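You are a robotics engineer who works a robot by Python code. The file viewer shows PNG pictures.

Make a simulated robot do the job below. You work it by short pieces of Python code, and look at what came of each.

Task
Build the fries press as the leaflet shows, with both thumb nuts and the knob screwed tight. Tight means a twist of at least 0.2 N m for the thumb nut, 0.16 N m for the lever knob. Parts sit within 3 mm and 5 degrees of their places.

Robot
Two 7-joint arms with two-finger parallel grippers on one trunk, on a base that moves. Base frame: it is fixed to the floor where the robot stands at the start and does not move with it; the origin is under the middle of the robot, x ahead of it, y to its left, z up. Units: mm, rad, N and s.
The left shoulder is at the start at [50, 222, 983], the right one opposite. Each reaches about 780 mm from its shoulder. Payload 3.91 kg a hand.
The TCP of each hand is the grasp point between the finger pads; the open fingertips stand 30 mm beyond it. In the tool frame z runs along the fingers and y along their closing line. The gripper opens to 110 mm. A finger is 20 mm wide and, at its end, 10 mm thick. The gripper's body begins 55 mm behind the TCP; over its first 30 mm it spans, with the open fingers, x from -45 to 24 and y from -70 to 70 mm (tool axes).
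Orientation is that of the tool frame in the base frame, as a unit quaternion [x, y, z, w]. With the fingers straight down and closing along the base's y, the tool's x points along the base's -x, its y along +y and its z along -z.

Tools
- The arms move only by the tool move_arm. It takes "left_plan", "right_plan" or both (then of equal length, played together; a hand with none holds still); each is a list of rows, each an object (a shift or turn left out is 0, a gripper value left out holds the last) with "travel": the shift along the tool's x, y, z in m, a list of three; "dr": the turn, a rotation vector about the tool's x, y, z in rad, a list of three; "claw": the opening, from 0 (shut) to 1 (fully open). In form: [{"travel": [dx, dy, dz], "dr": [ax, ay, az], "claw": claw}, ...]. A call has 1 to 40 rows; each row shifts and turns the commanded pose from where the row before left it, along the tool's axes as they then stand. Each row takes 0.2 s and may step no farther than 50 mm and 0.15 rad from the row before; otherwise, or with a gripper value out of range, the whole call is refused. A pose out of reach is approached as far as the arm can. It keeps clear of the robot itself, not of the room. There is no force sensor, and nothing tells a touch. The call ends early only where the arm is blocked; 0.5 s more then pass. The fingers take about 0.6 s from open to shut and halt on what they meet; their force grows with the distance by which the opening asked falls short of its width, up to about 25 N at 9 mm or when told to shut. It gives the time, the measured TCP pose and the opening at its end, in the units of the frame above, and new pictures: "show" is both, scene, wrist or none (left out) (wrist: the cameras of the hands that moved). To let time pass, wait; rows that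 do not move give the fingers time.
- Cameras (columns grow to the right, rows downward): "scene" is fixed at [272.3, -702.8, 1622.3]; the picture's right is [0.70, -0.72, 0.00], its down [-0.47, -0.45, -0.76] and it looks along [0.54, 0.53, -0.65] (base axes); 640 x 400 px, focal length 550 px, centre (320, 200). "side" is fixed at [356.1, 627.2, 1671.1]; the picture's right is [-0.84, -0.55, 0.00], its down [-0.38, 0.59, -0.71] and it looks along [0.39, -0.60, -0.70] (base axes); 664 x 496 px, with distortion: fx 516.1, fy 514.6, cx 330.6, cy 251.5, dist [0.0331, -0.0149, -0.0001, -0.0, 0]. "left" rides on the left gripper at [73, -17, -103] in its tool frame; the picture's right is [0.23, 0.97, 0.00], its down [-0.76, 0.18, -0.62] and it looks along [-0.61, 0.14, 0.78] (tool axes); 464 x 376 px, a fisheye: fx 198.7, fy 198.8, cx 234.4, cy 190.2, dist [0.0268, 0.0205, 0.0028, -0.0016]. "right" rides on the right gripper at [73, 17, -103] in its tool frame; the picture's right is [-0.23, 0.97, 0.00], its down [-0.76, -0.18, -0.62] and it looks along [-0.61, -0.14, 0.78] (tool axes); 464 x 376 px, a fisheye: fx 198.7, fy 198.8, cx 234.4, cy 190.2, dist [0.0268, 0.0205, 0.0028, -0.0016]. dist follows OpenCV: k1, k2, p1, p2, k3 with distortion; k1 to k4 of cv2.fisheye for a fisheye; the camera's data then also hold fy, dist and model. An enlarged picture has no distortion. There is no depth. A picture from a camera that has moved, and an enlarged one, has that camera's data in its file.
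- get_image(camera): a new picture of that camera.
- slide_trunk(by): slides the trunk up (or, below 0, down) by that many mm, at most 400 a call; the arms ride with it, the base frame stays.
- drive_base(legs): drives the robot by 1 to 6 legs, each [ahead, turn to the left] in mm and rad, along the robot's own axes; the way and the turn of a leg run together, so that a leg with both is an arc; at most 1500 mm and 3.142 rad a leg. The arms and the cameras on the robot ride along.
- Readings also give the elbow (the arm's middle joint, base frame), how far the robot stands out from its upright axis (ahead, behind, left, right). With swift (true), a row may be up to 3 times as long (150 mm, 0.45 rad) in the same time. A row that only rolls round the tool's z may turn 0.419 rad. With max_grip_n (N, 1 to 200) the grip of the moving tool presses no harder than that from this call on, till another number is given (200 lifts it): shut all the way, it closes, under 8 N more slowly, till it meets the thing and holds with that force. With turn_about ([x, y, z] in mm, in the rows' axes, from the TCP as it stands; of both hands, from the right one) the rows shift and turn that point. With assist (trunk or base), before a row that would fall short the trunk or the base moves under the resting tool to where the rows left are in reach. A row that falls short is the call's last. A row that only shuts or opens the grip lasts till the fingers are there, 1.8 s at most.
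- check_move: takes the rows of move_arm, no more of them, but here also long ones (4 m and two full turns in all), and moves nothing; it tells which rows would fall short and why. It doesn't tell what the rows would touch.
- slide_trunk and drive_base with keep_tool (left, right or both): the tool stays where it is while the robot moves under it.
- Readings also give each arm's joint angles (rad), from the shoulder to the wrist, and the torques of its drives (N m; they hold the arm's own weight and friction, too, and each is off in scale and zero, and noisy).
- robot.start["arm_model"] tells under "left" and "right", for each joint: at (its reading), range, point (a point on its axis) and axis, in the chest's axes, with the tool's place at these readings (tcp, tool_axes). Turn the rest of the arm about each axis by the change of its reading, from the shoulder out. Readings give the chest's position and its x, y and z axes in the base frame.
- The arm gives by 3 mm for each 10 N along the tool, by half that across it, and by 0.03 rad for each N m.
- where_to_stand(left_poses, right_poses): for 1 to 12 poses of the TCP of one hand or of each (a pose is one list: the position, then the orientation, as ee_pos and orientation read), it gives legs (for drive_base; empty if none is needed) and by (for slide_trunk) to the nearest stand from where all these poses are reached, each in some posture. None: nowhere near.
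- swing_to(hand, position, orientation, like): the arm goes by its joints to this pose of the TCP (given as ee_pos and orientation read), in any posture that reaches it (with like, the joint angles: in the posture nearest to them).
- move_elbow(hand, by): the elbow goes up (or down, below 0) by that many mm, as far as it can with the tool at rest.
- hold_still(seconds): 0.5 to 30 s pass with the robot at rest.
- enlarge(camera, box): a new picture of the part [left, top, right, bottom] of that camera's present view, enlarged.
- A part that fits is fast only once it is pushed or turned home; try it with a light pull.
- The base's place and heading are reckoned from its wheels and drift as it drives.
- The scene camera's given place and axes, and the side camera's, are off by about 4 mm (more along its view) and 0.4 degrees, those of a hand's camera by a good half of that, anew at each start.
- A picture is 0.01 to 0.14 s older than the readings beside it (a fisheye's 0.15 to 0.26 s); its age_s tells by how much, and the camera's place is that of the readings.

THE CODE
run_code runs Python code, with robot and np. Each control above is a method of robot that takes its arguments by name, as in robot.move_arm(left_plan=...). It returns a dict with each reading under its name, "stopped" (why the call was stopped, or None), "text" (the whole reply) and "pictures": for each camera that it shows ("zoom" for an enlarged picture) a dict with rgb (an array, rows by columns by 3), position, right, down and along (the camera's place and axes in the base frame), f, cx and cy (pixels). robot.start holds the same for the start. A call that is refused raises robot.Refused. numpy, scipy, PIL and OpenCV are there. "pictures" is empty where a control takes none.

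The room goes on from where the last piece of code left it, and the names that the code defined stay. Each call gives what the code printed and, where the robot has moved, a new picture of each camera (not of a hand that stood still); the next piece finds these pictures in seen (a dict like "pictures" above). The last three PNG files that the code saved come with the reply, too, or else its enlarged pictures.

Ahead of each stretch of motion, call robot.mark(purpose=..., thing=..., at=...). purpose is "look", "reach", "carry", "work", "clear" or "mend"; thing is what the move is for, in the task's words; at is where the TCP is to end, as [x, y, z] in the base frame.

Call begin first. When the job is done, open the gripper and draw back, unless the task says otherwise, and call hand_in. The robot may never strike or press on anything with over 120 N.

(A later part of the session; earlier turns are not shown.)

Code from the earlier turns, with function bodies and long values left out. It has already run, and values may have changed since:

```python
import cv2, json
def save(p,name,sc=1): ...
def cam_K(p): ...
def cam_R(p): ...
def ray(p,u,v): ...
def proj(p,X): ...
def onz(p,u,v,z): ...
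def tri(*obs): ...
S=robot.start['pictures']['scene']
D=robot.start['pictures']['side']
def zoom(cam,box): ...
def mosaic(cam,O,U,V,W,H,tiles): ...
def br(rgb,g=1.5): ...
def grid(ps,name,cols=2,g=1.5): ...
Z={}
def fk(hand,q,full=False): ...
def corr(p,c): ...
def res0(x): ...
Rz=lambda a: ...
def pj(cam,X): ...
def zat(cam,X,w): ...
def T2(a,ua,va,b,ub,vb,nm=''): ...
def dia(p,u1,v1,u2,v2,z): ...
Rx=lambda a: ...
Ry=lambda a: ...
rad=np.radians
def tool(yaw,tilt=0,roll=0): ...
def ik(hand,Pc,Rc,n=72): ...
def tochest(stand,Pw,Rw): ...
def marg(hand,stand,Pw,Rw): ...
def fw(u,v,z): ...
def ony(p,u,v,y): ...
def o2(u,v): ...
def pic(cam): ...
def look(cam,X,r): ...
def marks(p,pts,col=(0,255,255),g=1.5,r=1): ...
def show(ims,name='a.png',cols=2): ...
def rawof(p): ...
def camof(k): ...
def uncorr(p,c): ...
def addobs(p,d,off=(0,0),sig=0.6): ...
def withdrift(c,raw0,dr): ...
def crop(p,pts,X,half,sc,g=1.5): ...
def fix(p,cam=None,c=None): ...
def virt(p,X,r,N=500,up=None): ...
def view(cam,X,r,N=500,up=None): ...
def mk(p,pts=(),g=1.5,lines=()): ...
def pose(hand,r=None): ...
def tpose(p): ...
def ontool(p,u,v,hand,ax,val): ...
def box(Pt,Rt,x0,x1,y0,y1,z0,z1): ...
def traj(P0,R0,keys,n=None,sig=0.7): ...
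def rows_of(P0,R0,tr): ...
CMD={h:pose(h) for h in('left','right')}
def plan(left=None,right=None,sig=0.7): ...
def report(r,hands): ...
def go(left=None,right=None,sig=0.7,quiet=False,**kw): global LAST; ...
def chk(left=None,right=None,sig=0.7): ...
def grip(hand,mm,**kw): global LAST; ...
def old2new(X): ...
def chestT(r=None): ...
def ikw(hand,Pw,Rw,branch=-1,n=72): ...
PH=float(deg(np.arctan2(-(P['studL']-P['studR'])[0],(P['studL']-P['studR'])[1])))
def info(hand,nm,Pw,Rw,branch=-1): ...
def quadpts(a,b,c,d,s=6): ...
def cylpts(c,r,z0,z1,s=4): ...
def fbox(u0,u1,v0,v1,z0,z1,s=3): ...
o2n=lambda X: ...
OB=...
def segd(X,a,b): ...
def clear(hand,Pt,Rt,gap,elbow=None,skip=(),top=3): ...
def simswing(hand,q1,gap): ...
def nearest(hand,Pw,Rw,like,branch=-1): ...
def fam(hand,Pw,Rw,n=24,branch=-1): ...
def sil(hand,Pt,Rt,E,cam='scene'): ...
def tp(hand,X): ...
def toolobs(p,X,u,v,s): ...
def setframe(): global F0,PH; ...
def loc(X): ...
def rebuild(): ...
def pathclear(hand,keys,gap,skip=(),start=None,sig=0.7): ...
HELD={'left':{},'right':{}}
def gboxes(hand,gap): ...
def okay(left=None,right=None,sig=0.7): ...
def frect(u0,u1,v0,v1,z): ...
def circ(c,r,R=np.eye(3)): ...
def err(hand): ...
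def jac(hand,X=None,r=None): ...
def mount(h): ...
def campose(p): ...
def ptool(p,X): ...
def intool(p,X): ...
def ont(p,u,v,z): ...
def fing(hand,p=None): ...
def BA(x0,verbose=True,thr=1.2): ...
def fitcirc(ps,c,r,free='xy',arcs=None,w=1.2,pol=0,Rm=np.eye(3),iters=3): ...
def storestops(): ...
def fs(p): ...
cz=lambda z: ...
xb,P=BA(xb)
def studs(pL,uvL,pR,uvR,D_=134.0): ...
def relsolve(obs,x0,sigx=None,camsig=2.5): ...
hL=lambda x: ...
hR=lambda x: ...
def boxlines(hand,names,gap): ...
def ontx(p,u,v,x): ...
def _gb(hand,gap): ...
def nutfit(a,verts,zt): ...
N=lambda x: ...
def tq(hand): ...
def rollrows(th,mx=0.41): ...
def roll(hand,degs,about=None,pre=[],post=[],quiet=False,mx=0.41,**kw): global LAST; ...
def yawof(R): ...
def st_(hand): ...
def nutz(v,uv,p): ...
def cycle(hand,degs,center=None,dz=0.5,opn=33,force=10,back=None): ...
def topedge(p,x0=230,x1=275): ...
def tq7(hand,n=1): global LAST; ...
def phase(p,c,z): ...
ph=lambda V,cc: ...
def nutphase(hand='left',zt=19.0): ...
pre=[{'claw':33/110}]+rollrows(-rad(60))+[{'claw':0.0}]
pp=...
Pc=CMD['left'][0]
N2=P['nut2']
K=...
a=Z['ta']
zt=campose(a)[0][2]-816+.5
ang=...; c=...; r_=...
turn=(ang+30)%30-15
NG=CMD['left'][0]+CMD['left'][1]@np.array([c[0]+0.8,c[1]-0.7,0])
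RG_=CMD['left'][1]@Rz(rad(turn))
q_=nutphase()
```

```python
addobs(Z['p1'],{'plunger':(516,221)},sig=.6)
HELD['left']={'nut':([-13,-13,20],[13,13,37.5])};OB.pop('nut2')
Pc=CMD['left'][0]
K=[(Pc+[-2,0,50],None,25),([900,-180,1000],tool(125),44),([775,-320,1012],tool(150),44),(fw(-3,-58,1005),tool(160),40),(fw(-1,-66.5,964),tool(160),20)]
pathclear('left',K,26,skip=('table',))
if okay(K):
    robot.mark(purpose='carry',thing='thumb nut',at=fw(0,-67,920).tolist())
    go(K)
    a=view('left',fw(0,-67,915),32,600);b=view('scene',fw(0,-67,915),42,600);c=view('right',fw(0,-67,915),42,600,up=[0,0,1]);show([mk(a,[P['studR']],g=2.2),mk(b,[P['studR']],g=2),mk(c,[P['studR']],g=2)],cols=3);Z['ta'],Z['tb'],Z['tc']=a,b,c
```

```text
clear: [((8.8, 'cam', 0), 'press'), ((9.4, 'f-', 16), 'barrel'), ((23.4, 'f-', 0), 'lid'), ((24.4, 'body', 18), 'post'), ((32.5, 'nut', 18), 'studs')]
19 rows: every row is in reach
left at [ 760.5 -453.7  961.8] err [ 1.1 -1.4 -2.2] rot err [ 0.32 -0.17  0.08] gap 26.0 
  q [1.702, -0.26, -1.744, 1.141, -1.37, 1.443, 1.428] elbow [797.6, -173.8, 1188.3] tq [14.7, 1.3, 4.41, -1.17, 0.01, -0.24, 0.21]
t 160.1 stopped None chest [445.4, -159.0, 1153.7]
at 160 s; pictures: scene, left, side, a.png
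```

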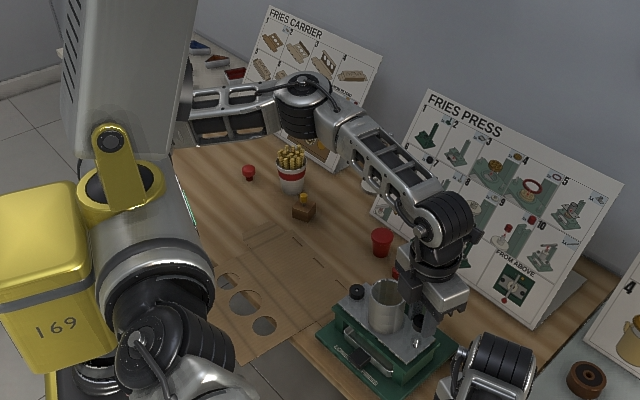

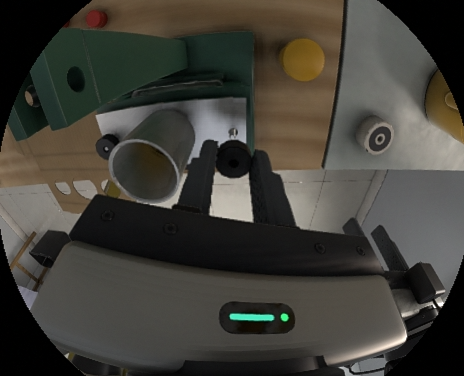

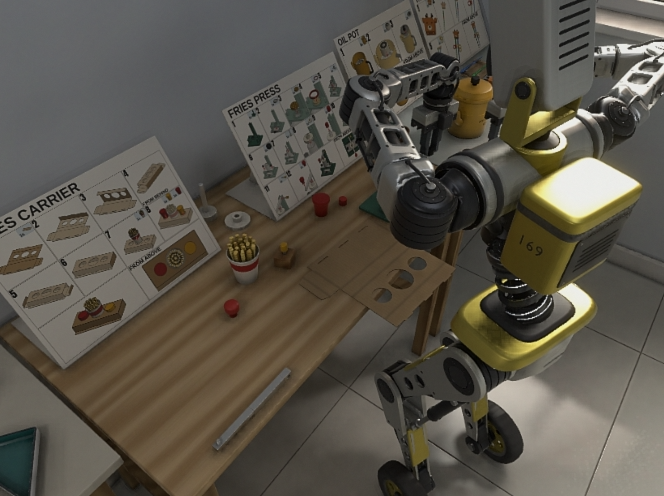

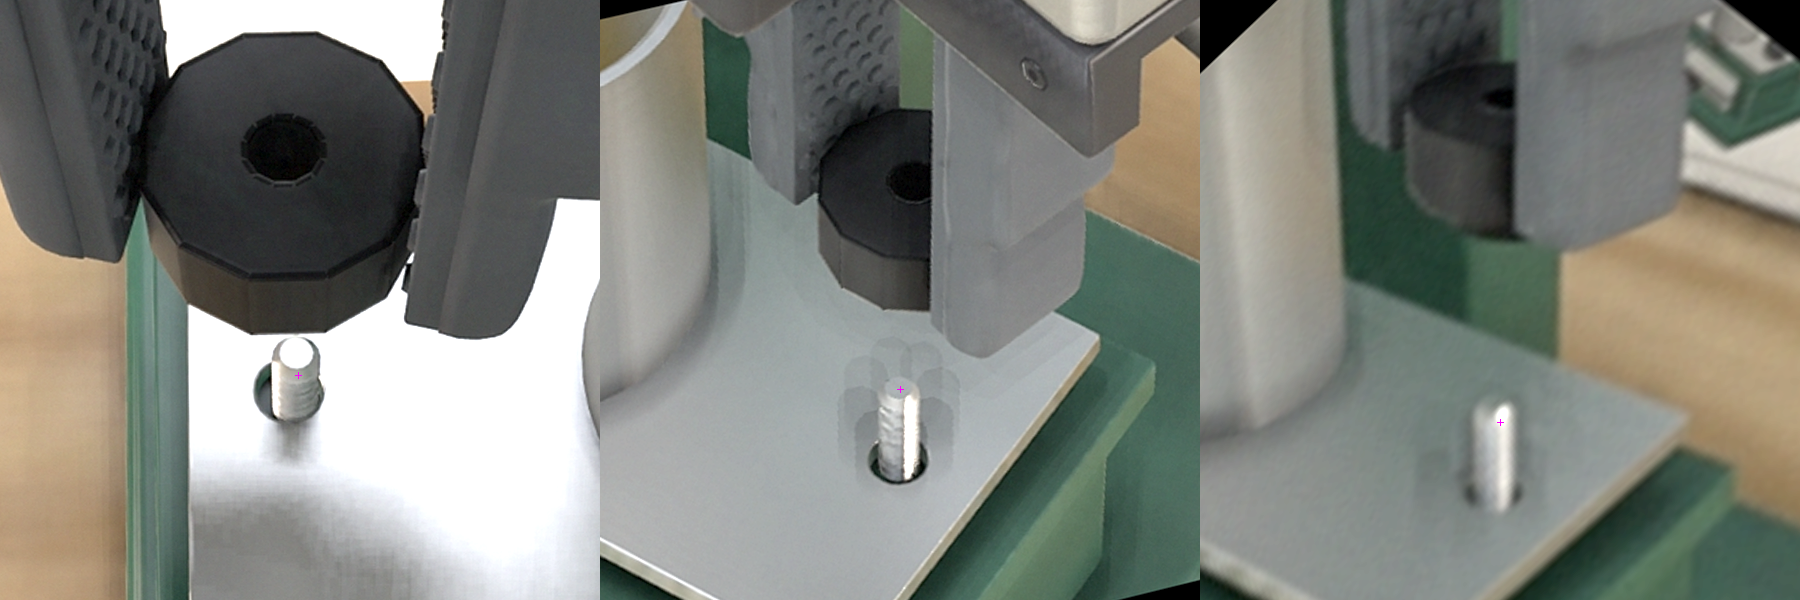

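```python
SR=(0,-67,894.3)
x=relsolve([(Z['ta'],284,150,N,.15),(Z['tb'],313,181,N,.2),(Z['tc'],307,99,N,.3),(Z['ta'],296,353,SR,.2),(Z['tb'],298.5,386,SR,.2),(Z['tc'],294.5,403,SR,.3)],np.array([0,-67,941.]),[9,9,1.5],1.5)
Pc=CMD['left'][0]+Rz(rad(PH))@[-x[0],-67-x[1],0];dz=x[2]-16.5-894.3;print(dz)
go([(Pc+[0,0,-8],None,12),(Pc+[0,0,-(dz-3)],None,10)],sig=0.5)
Z['tb0']=Z['tb'];Z['ta0']=Z['ta']
a=view('left',fw(0,-67,900),26,500);b=view('scene',fw(0,-67,900),30,500);c=view('right',fw(0,-67,900),30,500,up=[0,0,1]);show([mk(a,g=2.2),mk(b,g=2),mk(c,g=2)],cols=3);Z['ta'],Z['tb'],Z['tc']=a,b,c
```

```text
x [  0.56 -68.74 942.38] +- [0.24 0.19 0.31] res [0.1, 0.2, 0.3, 0.1, 0.2, 0.2] shifts [('left', [2.3, -0.2, -0.9]), ('right', [-0.0, -1.0, -3.1]), ('scene', [-0.2, -0.2, 0.1])]
31.57668316767399
left at [ 760.7 -452.4  934.5] err [ 1.7 -1.9 -0.9] rot err [ 0.32 -0.17  0.08] gap 26.0 
  q [1.653, -0.262, -1.784, 1.145, -1.401, 1.398, 1.433] elbow [800.7, -169.4, 1174.2] tq [13.98, -0.01, 3.59, -1.28, 0.03, -0.24, 0.05]
t 161.3 stopped None chest [445.5, -159.0, 1153.7]
at 161 s; pictures: scene, left, side, a.png
```

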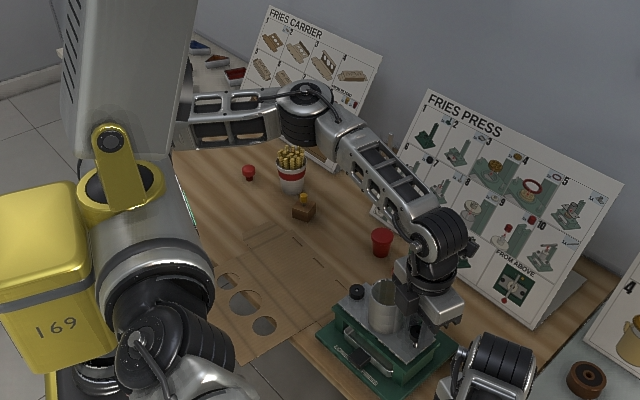

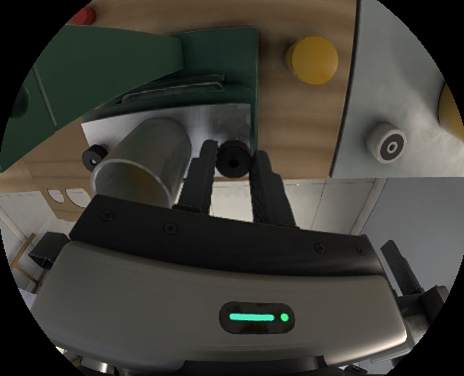

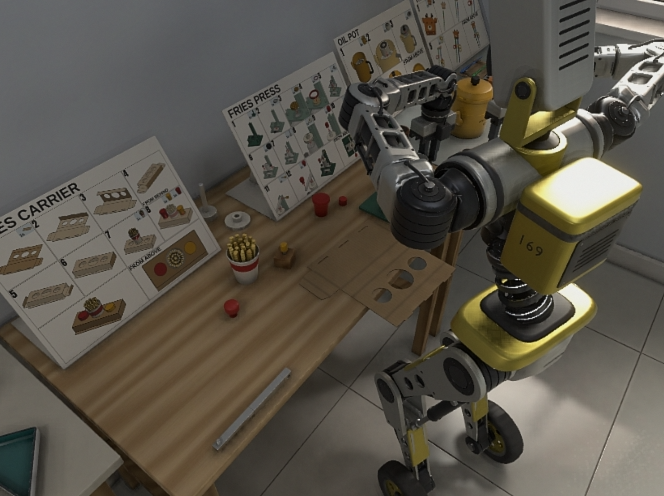

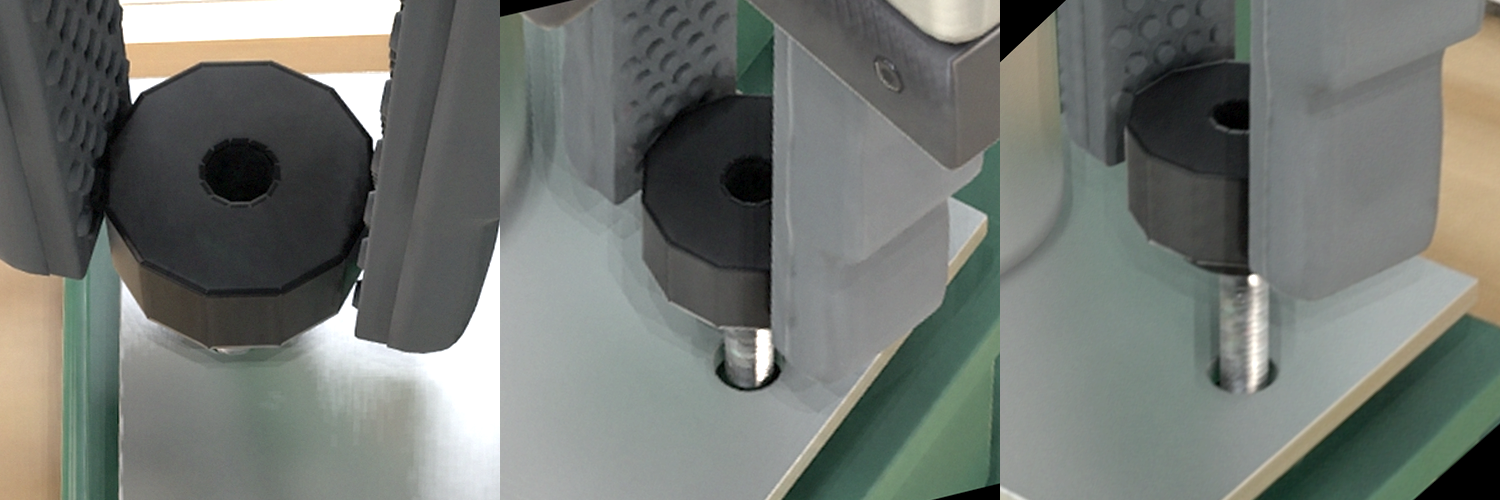

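```python
robot.mark(purpose='work',thing='thumb nut',at=fw(0,-67,916).tolist())
go([(CMD['left'][0]+[0,0,-7],None,5)],sig=0.3,quiet=True);st_('left')
if err('left')[2]<0.7:
    go([(CMD['left'][0]+[0,0,-8.2],None,5)],sig=0.3,quiet=True);st_('left')
    Z['n0']=view('scene',fw(0,-67,893),25,500)
    if err('left')[2]>0:
        roll('left',230)
        Z['n1']=view('scene',fw(0,-67,893),25,500);c=view('right',fw(0,-67,893),25,500,up=[0,0,1])
        show([mk(Z['n0'],g=2.2),mk(Z['n1'],g=2.2),mk(c,g=2.2)],cols=3);print(nutphase(zt=21)[:3])
```

```text
t162.2 loc [ -1.2 -65.6 928.2] err [ 0.2 -0.9 -0.2] yaw 160.0 lag -0.0 gap 26.0 q7 1.436 tq [14.33  0.74  3.98 -0.61  0.   -0.19  0.11]
t163.1 loc [ -1.5 -67.2 921.7] err [-0.2 -2.4  1.5] yaw 160.1 lag 0.1 gap 26.0 q7 1.433 tq [13.27  0.4   3.12 -1.08 -0.25 -0.19  0.12]
t165.8 loc [ -2.1 -65.6 920.1] err [-0.6 -0.8 -0.1] yaw -70.2 lag -0.2 gap 26.0 q7 -2.571 tq [12.73 -0.78  3.3   0.06  0.11  0.04  0.  ]
(np.float64(0.3981593279401917), array([-1.15,  0.74, 13.16]), np.float64(0.101))
at 166 s; pictures: scene, left, side, a.png
```

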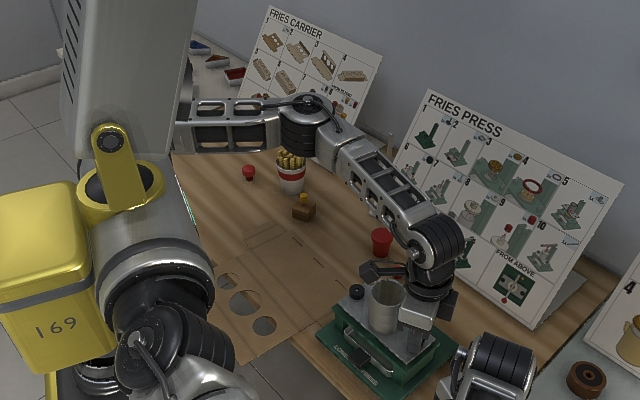

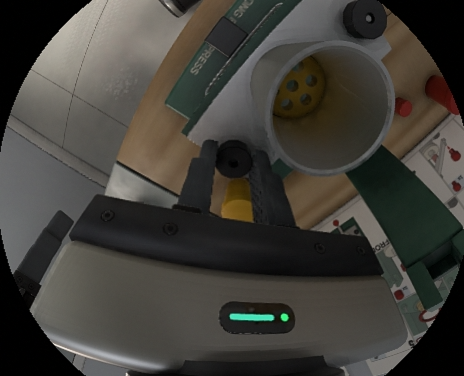

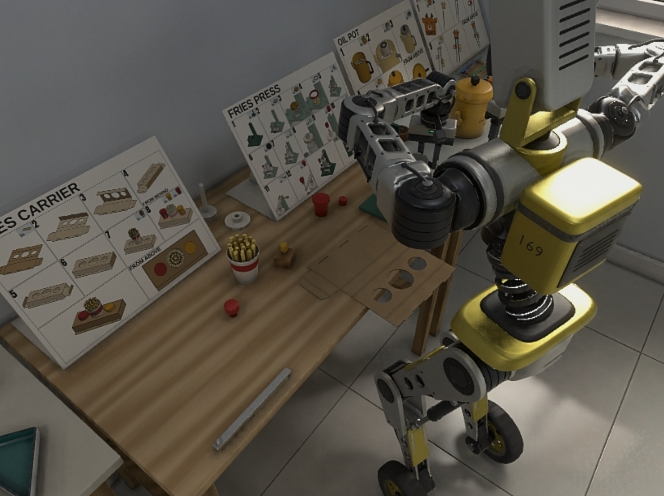

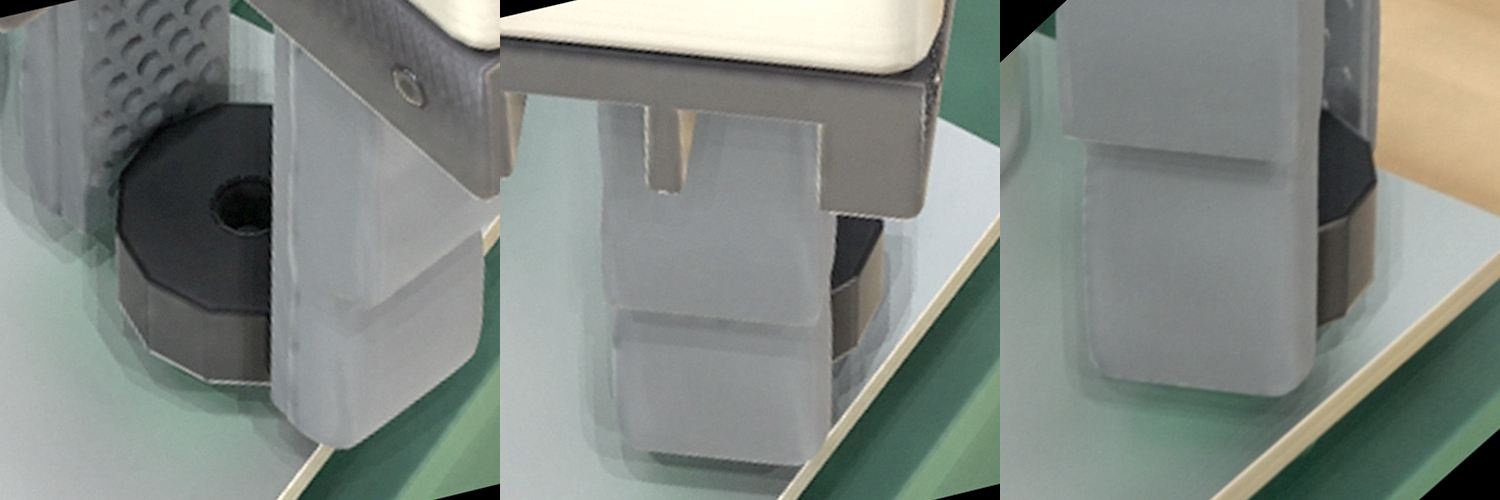

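```python
def cycle2(hand,degs,back,dz=0.6,opn=33,look=None):
    Pc,Rc=CMD[hand]
    pre=[{'claw':opn/110,'travel':[0,0,dz/1000]},{'claw':opn/110}]+rollrows(-rad(back))+[{'claw':0.0}]
    roll(hand,degs,pre=pre)
ims=[]
for i in range(4):
    cycle2('left',240,225 if i==0 else 240,dz=2 if i==0 else 0.7)
    q_=nutphase(zt=19.5);print('   ',q_[:3]);ims.append(cv2.resize(mk(q_[3],g=2.2),(450,450)))
    if tq('left')[6]<-0.1: break
show(ims,cols=4)
```

```text
t171.9 loc [ -0.7 -65.8 917. ] err [ 0.7 -1.1 -1.2] yaw -85.4 lag -0.4 gap 25.3 q7 -2.84 tq [15.61  0.51  4.97 -1.53 -0.36 -0.34  0.08]
    (np.float64(15.19106852221385), array([-2.37,  0.9 , 13.23]), np.float64(0.019))
t178.6 loc [ -1.  -65.4 914.7] err [ 0.5 -0.7 -2.8] yaw -85.4 lag -0.4 gap 25.3 q7 -2.84 tq [15.02  0.33  5.24 -1.08 -0.4  -0.45  0.01]
    (np.float64(15.433889843189762), array([-2.3 ,  0.99, 13.3 ]), np.float64(0.023))
t185.2 loc [ -1.  -65.2 914.7] err [ 0.5 -0.5 -2.1] yaw -85.2 lag -0.2 gap 25.4 q7 -2.838 tq [14.42  0.28  4.97 -0.68 -0.25 -0.47  0.08]
    (np.float64(16.03275201413707), array([-2.15,  0.84, 13.19]), np.float64(0.02))
t191.7 loc [ -0.9 -65.1 916.1] err [ 0.6 -0.4 -0. ] yaw -85.2 lag -0.2 gap 25.4 q7 -2.84 tq [14.56  0.34  3.95 -0.53 -0.48 -0.34  0.01]
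    (np.float64(16.26550660759782), array([-2.37,  0.86, 13.22]), np.float64(0.019))
at 192 s; pictures: scene, left, side, a.png
```

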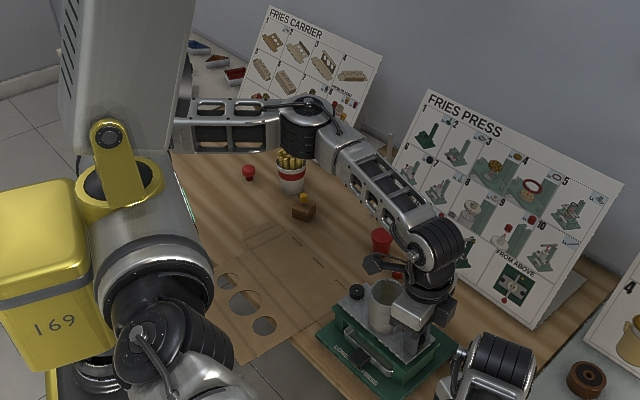

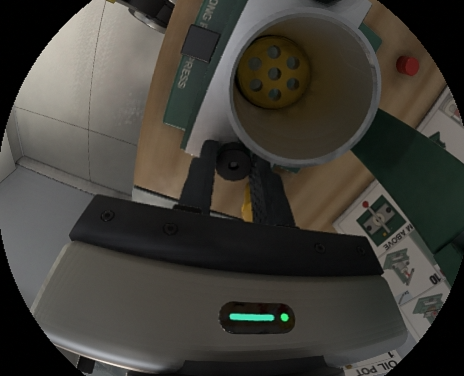

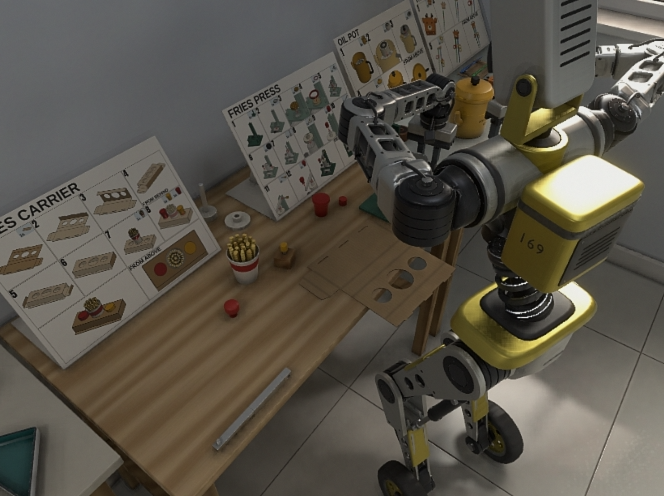

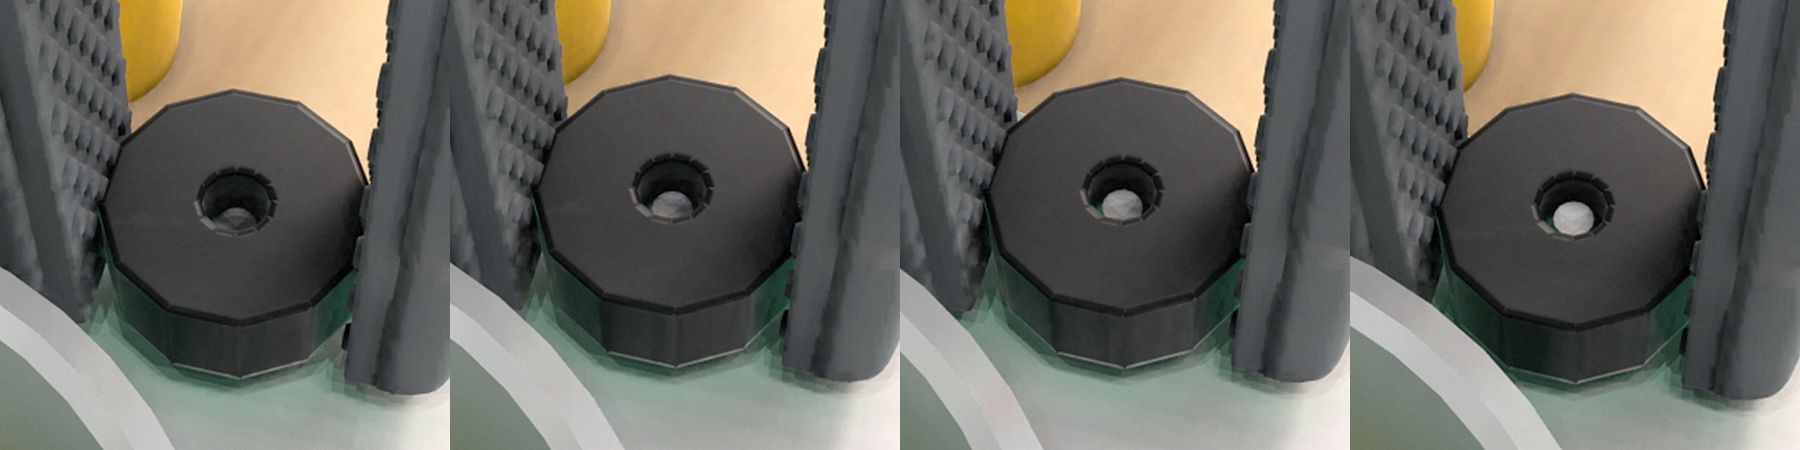

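```python
cycle2('left',120,240,dz=0.3);used=120
while used<240 and tq('left')[6]>-0.24:
    roll('left',30,mx=0.2);used+=30;q_=nutphase(zt=19.5);print('   ',q_[:2])
q_=nutphase(zt=19.5);show([mk(q_[3],g=2.2)]);print(used)
```

```text
t197.3 loc [ -2.3 -65.8 915.8] err [-0.9 -1.  -0. ] yaw 35.2 lag 0.2 gap 25.4 q7 -0.74 tq [14.35  0.01  4.28 -0.99 -0.43 -0.41  0.01]
t198.4 loc [ -2.5 -65.5 915.7] err [-1.  -0.7 -0.1] yaw 4.8 lag -0.2 gap 25.4 q7 -1.264 tq [14.23  0.26  4.22 -0.67 -0.4  -0.45  0.01]
    (np.float64(16.386007201426594), array([-2.24,  0.95, 13.28]))
t199.5 loc [ -1.3 -65.2 913.8] err [ 0.2 -0.5 -2. ] yaw -25.1 lag -0.1 gap 25.4 q7 -1.785 tq [14.17  1.08  3.94 -0.87 -0.32 -0.08  0.06]
    (np.float64(16.674990467900226), array([-2.21,  0.9 , 13.25]))
t200.7 loc [ -1.1 -65.1 913.7] err [ 0.4 -0.4 -2.1] yaw -55.0 lag -0.0 gap 25.4 q7 -2.314 tq [14.26 -0.17  3.77 -1.23 -0.42 -0.23  0.02]
    (np.float64(16.490295886155653), array([-2.2 ,  0.95, 13.32]))
t202.4 loc [ -0.9 -65.  913.7] err [ 0.6 -0.3 -2.1] yaw -85.1 lag -0.1 gap 25.3 q7 -2.829 tq [15.3  -0.76  5.04 -0.35  0.01 -0.16 -0.02]
    (np.float64(15.922669522198234), array([-2.24,  0.88, 13.24]))
240
at 202 s; pictures: scene, side, a.png
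```

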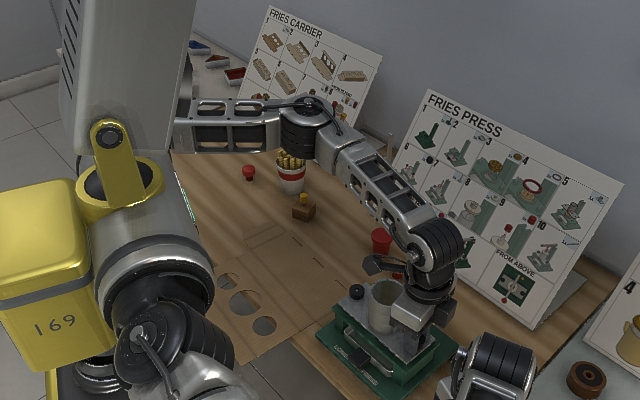

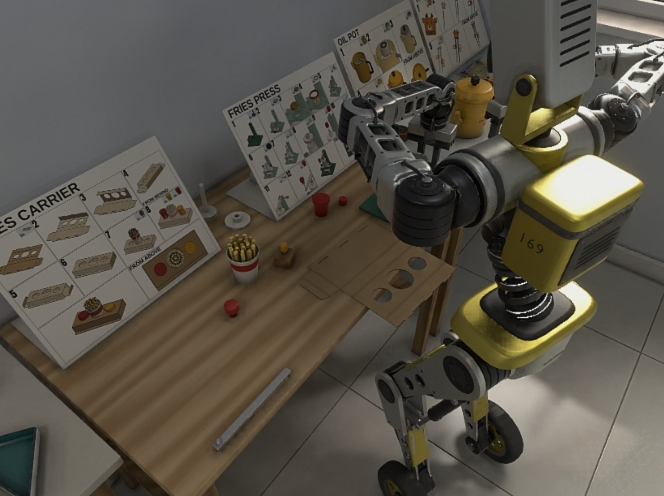

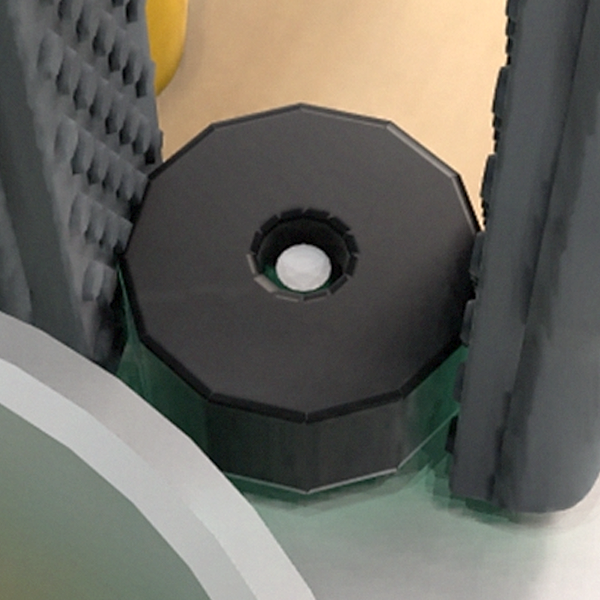

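```python
cycle2('left',90,240,dz=0.0);used=90
while used<240 and tq('left')[6]>-0.24:
    roll('left',25,mx=0.15);used+=25;q_=nutphase(zt=19.5);print('   ',q_[:2])
q_=nutphase(zt=19.5);b=view('scene',fw(0,0,840),130,700);show([mk(q_[3],g=2.2),np.clip(cv2.absdiff(mk(Z['fr0']),mk(b)).astype(int)*2,0,255).astype(np.uint8)]);print(used)
```

```text
t208.1 loc [ -1.3 -65.4 916.7] err [ 0.2 -0.7  0.9] yaw 65.3 lag 0.3 gap 25.3 q7 -0.211 tq [14.19 -0.64  4.45 -0.56  0.08 -0.14 -0.15]
t209.1 loc [ -1.4 -65.5 916.6] err [ 0.1 -0.8  0.8] yaw 40.9 lag 0.9 gap 25.4 q7 -0.637 tq [13.17 -0.74  3.8  -0.04 -0.15 -0.24 -0.3 ]
    (np.float64(12.484268975132446), array([-1.13,  0.72, 13.16]))
115
at 209 s; pictures: scene, left, side, a.png
```

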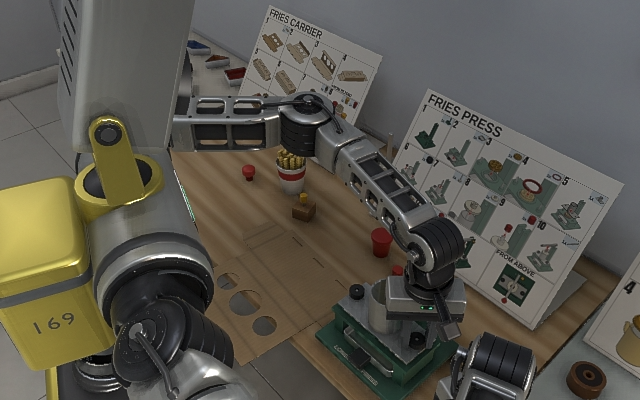

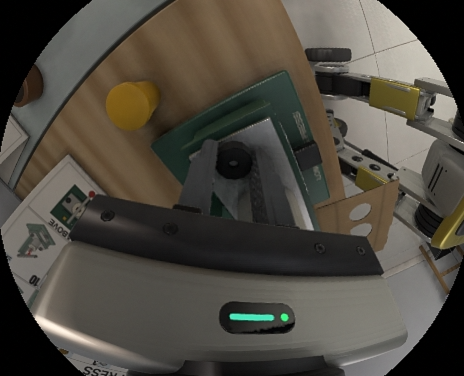

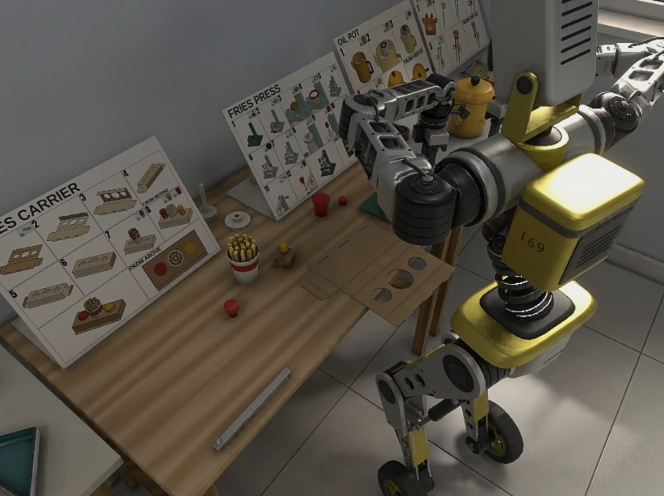

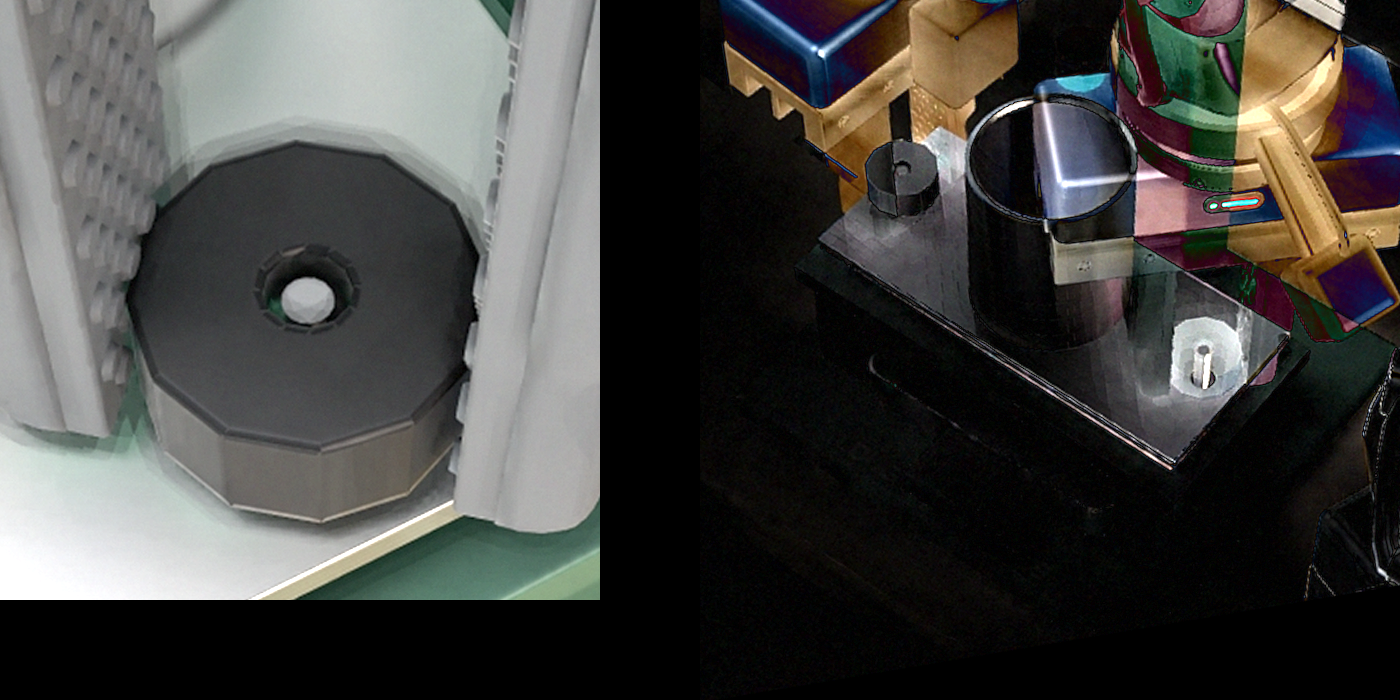

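```python
roll('left',12,mx=0.12);print(nutphase(zt=19.5)[:2])
xb,P=BA(xb,thr=1.4);setframe();storestops()
for k in ['lid','plunger','cap','pin','knob','levstud']: print(k,P[k].round(1),end='; ')
ed=[[o2n([1019.5,-142.6,800]),o2n([1166.2,-156.4,1065])],[o2n([1066,19,800]),o2n([1213,6,1065])]]
ed=[np.linspace(*e,30) for e in ed]
s0=fix(S,'scene');d0=fix(D,'side')
a=virt(fix(Z['s3'],'scene'),[1120,-60,880],150,600);b=virt(fix(Z['d4'],'side'),[1120,-60,860],150,600)
show([mk(a,lines=ed),mk(b,lines=ed),mk(virt(fix(Z['Lnut']),[1130,-70,880],140,600),lines=ed,g=2)],cols=3)
```

```text
t210.0 loc [ -1.1 -65.3 916.6] err [ 0.4 -0.6  0.8] yaw 28.4 lag 0.4 gap 25.6 q7 -0.857 tq [12.78 -0.46  3.73 -0.32  0.01 -0.22 -0.27]
(np.float64(8.796662143294625), array([-0.76,  0.71, 13.15]))
[[ 3.7896 -0.3943  4.3853  0.0026 -0.0039 -0.0013]
 [ 0.6842 -0.4289  2.9097 -0.0015  0.0022 -0.0026]
 [-0.0835  1.5596  3.7429  0.0001  0.0065 -0.0006]
 [ 1.5416  0.2021  1.0773 -0.0002  0.0045 -0.0021]] [ 3.9316 -1.3364 -0.0025]
rms 0.5 [('deckNR', 'scene', 1.7), ('die', 'left', 1.6), ('tool', 'scene', 1.4), ('tool', 'right', 1.7)]
stops [([571, -570, 1048], [0.2, -1.0, -2.6]), ([601, -381, 1452], [0.3, 0.5, 0.8]), ([692, -400, 1026], [-1.0, 0.9, 0.9]), ([696, -358, 1020], [-1.1, 1.0, -1.0]), ([779, -373, 954], [-1.6, 0.4, -0.8]), ([838, -153, 1328], [-0.3, -0.0, 0.4]), ([870, -465, 982], [0.5, -0.5, 0.3]), ([907, 387, 1037], [-0.1, -0.0, -0.3]), ([996, 301, 988], [0.1, -0.7, -0.6]), ([1032, 252, 1004], [-0.6, -0.4, 1.1]), ([1059, -162, 978], [0.6, 0.4, 0.4])]
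[ 765.20596601 -386.21754466    0.        ] -4.075719245414142
lid [1106.   -88.3  820.4]; plunger [1186.4  -63.2  902.5]; cap [ 919.5 -300.   816.7]; pin [917.9 -38.5 856.6]; knob [917.1 148.6 833.3]; levstud [741.7 387.4 828.9];
at 210 s; pictures: scene, left, side, a.png
```

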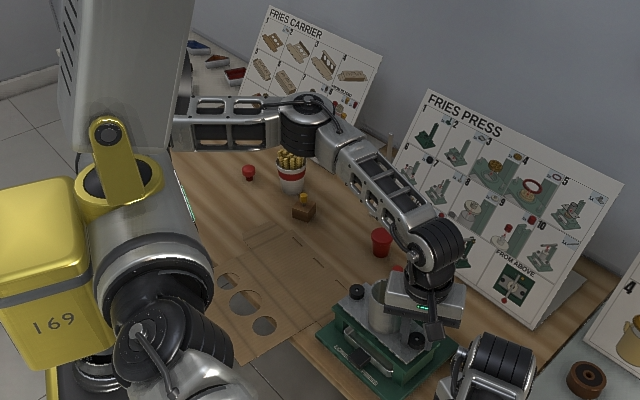

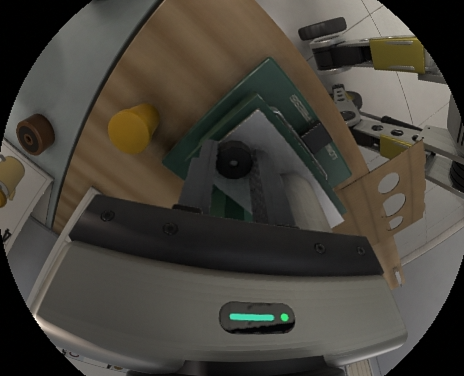

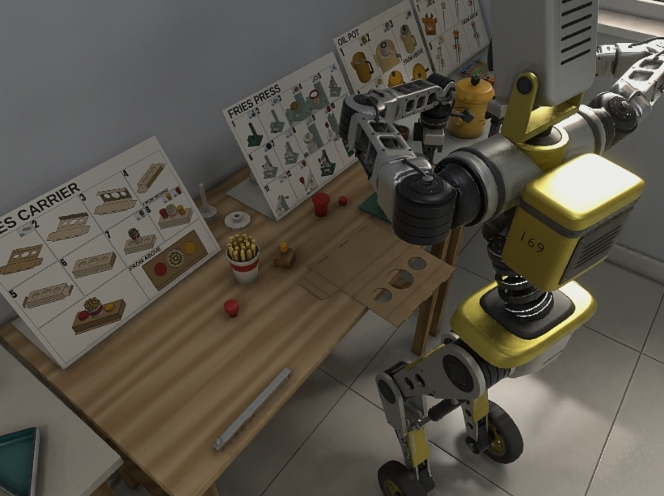

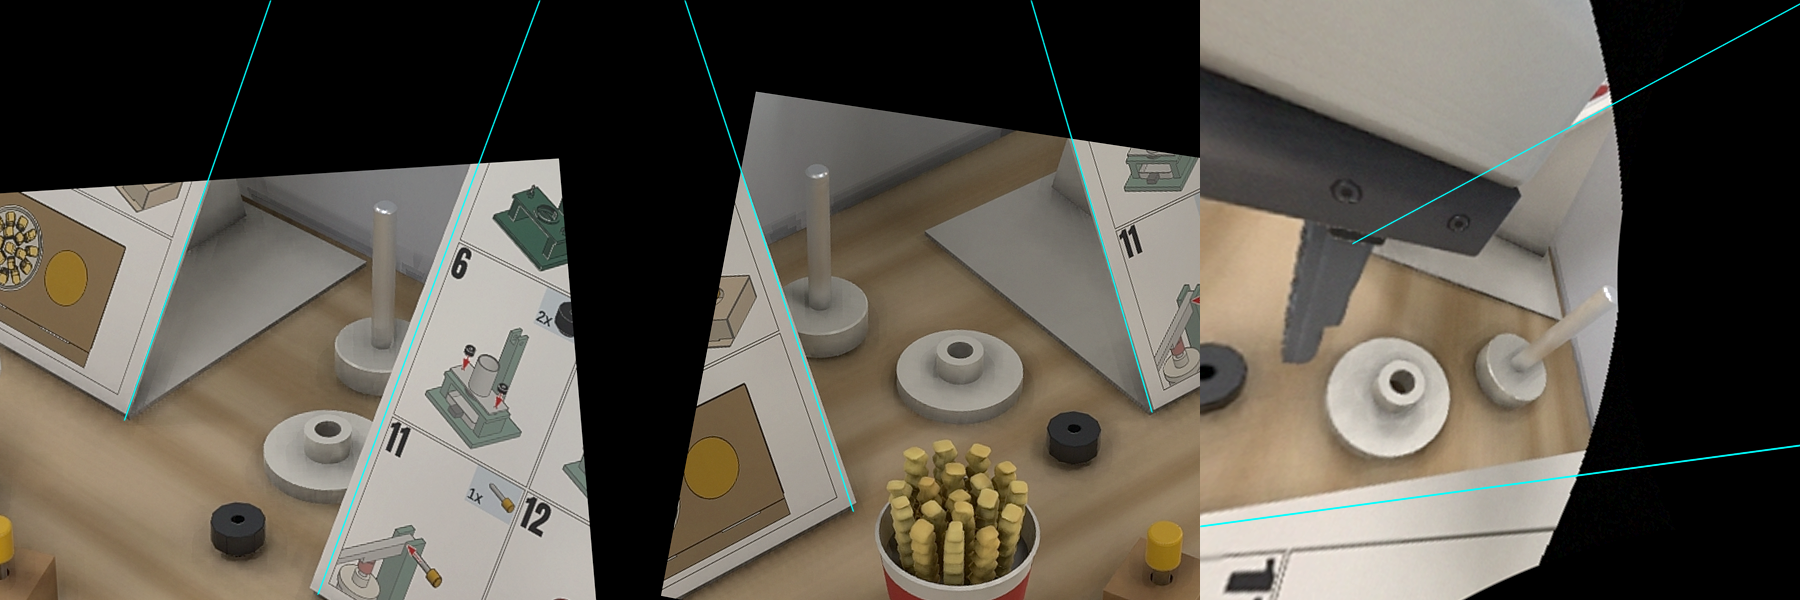

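```python
rebuild()
for k in('nut1','nut2'): OB.pop(k)
OB['barrel']=cylpts(fw(0,0,0),29,879,949.5,3);OB['press']=OB['press']+[-3,3.5,2];OB['nutR']=cylpts(fw(0,-67,0),13.5,879,896,3);HELD['left']={}
OB['wall']=quadpts([1262,-200,800],[1280,60,800],[1280,60,1250],[1262,-200,1250],15)
G=np.array([*P['plunger'][:2],892.]);Rp=tool(1,30,180);PG=G-18*Rp[:,2];PHv=PG-42*Rp[:,2]
print(clear('left',PG,Rp,36,top=5));fam('left',PG,Rp,18,1)
Pc=CMD['left'][0]
K=[(Pc+[0,0,40],None,22),(Pc+[-3,8,95],tool(40),40),([790,-300,1030],tool(90),44,36),([930,-130,1030],tool(-20,15,180+15),44),([1080,-65,1000],Rp,44),(PHv,Rp,25)]
pathclear('left',K,34)
Kg=[(PG,None,12)]
Rq=tool(-55,30,180);BAR=fw(0,0,0)
def tcpfor(G,R): return np.array(G)-18*R[:,2]
Kc=[(PG+[0,0,35],None,20),(tcpfor([1100,-68,990],Rp),None,44),(tcpfor([930,-150,1065],tool(-25,30,180)),tool(-25,30,180),44),(tcpfor([790,-300,1075],Rq),Rq,44),(tcpfor(fw(0,0,1062),Rq),Rq,25)]
r=chk(K+Kg)
```

```text
[(12.0, 'plunger', 'f+'), (16.5, 'carrier', 'body'), (31.2, 'press', 'body'), (55.1, 'wall', 'cam'), (76.6, 'table', 'f+')]
   [ 1.77 -0.17  2.34  1.09  1.25  0.56 -0.45] m0.23 [ 832. -122. 1205.]
   [ 1.62 -0.27  2.    1.09  1.59  0.74 -0.5 ] m0.13 [ 821. -145. 1166.]
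   [ 1.44 -0.32  1.65  1.09  1.86  0.92 -0.46] m0.08 [ 812. -153. 1120.]
   [ 1.25 -0.3   1.29  1.09  2.11  1.09 -0.37] m0.10 [ 805. -146. 1075.]
   [ 1.08 -0.22  0.95  1.09  2.36  1.24 -0.25] m0.18 [ 802. -123. 1034.]
   [ 0.96 -0.1   0.63  1.09  2.61  1.35 -0.1 ] m0.25 [ 803.  -87. 1003.]
   [ 0.87  0.41 -0.28  1.09 -2.86  1.42  0.44] m0.00 [826.  45. 998.]
   [ 0.96  0.57 -0.62  1.09 -2.6   1.34  0.61] m0.27 [ 838.   81. 1026.]
   [ 1.12  0.69 -1.02  1.09 -2.34  1.23  0.76] m0.52 [ 849.  104. 1065.]
   [ 1.34  0.75 -1.47  1.09 -2.09  1.08  0.88] m0.77 [ 858.  113. 1111.]
   [ 1.58  0.73 -1.93  1.09 -1.84  0.91  0.97] m0.63 [ 865.  105. 1156.]
   [ 1.77  0.63 -2.35  1.09 -1.57  0.73  1.  ] m0.21 [ 868.   82. 1197.]
clear: [((0.6, 'f-', 0), 'nutR'), ((4.3, 'F+', 1), 'barrel'), ((11.2, 'f-', 0), 'studs'), ((11.3, 'f+', 0), 'plate'), ((20.2, 'F-', 7), 'post')]
32 rows: every row is in reach
at 210 s; pictures: scene, side
```

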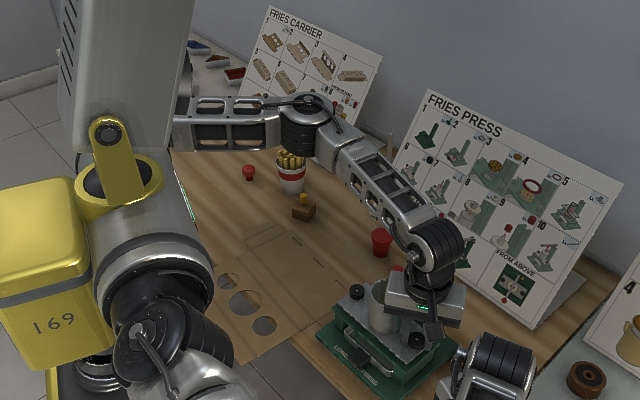

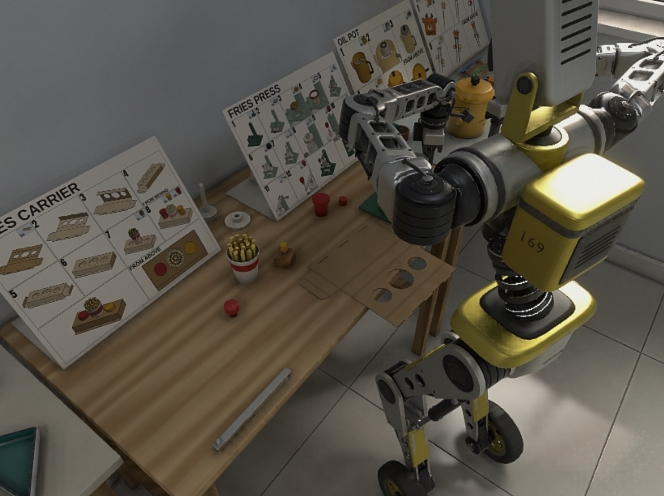

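```python
robot.mark(purpose='clear',thing='thumb nut',at=(Pc+[0,0,90]).tolist())
grip('left',33)
K[0]=(Pc+[0,-1,42],None,22);K[1]=(Pc+[-3,-2,98],tool(36),40)
pathclear('left',K,33)
robot.mark(purpose='reach',thing='plunger',at=PG.tolist())
go(K)
a=view('left',G-[0,0,20],50,600);b=view('scene',G+[0,0,10],70,600);c=view('scene',fw(0,0,900),100,600)
show([mk(a,[P['plunger'],G]),mk(b,[P['plunger']],lines=fing('left')),mk(c)],cols=3);Z['ta'],Z['tb']=a,b
```

```text
left gap 32.7 pos [759.8, -451.8, 914.9] None
clear: [((0.2, 'f-', 0), 'nutR'), ((4.8, 'F+', 0), 'barrel'), ((10.8, 'f-', 0), 'studs'), ((11.4, 'f+', 0), 'plate'), ((20.4, 'F-', 7), 'post')]
left at [1157.3  -63.7  943.9] err [ 0.9  0.  -0.1] rot err [-0.18 -0.27  0.14] gap 35.9 
  q [1.627, 0.82, -1.833, 1.274, -1.92, 1.052, 1.021] elbow [856.0, 133.1, 1162.9] tq [15.62, -0.43, 4.75, -0.58, -0.37, -0.5, 0.07]
t 216.8 stopped None chest [446.0, -159.8, 1156.4]
at 217 s; pictures: scene, left, side, a.png
```

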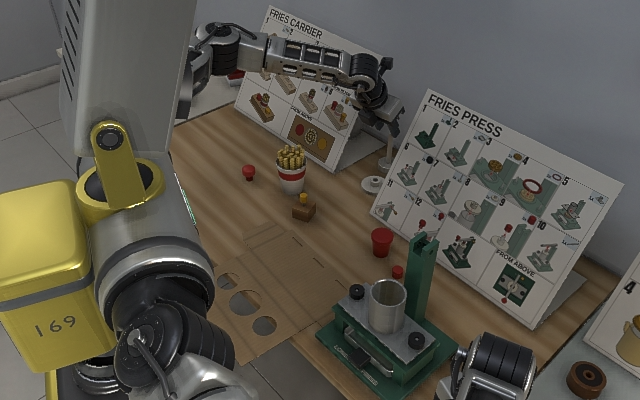

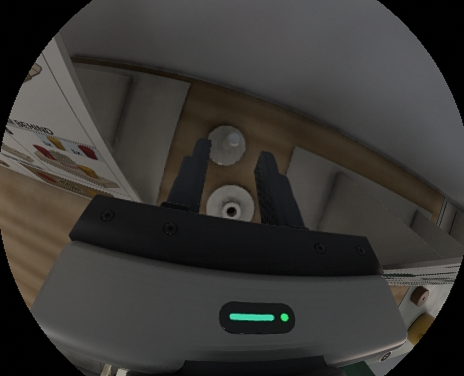

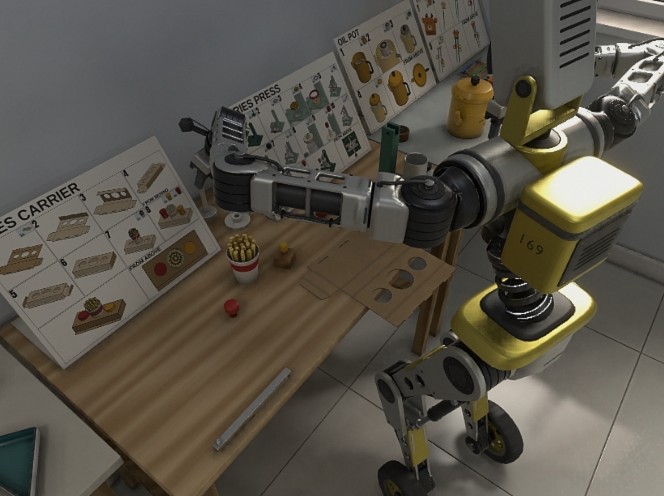

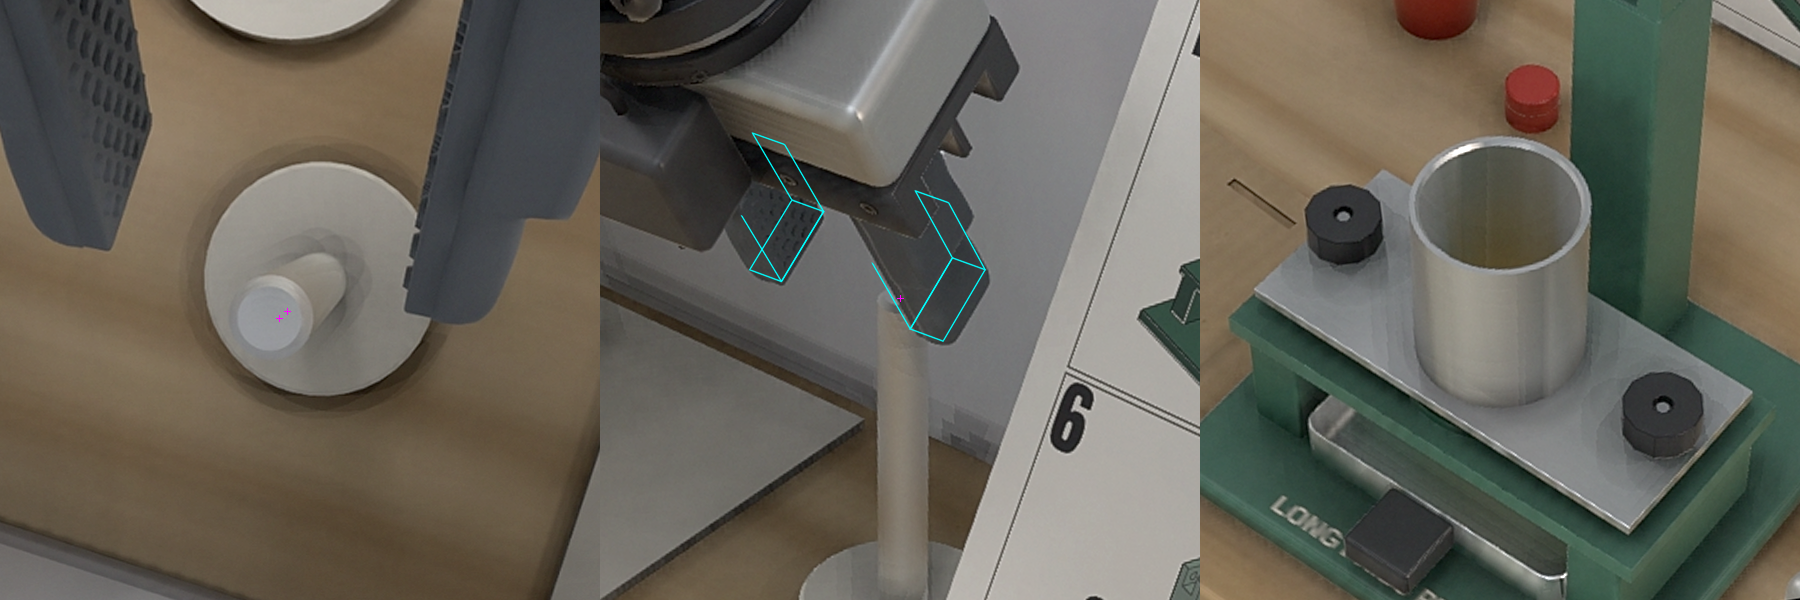

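```python
a=Z['ta'];X=onz(a,267,320,902.5);Xt=intool(a,X-[0,0,10.5]);print(X,Xt)
PG=CMD['left'][0]+CMD['left'][1]@(Xt-[0,0.7,18]);print(PG)
go([(PG,None,14)],sig=0.5);grip('left',0)
a=view('left',G-[0,0,30],45,600);b=view('scene',G+[0,0,-30],70,600);show([mk(a),mk(b)]);Z['pg']=a;Z['pgs']=b;PGRIP=pose('left')
```

```text
[1186.98559254  -64.79223381  902.5       ] [-0.33207534  0.26521511 60.20438595]
[1177.17885551  -62.92209978  907.24541617]
left at [1177.8  -63.3  908.4] err [ 0.6 -0.4  1.2] rot err [-0.29 -0.27  0.11] gap 35.9 
  q [1.538, 0.745, -1.826, 1.103, -1.902, 0.962, 0.955] elbow [864.6, 108.5, 1142.7] tq [15.66, 0.12, 4.25, -0.51, -0.41, -0.49, 0.12]
t 218.2 stopped None chest [446.1, -159.8, 1156.4]
left gap 11.0 pos [1177.7, -63.0, 908.1] None
at 219 s; pictures: scene, left, side, a.png
```

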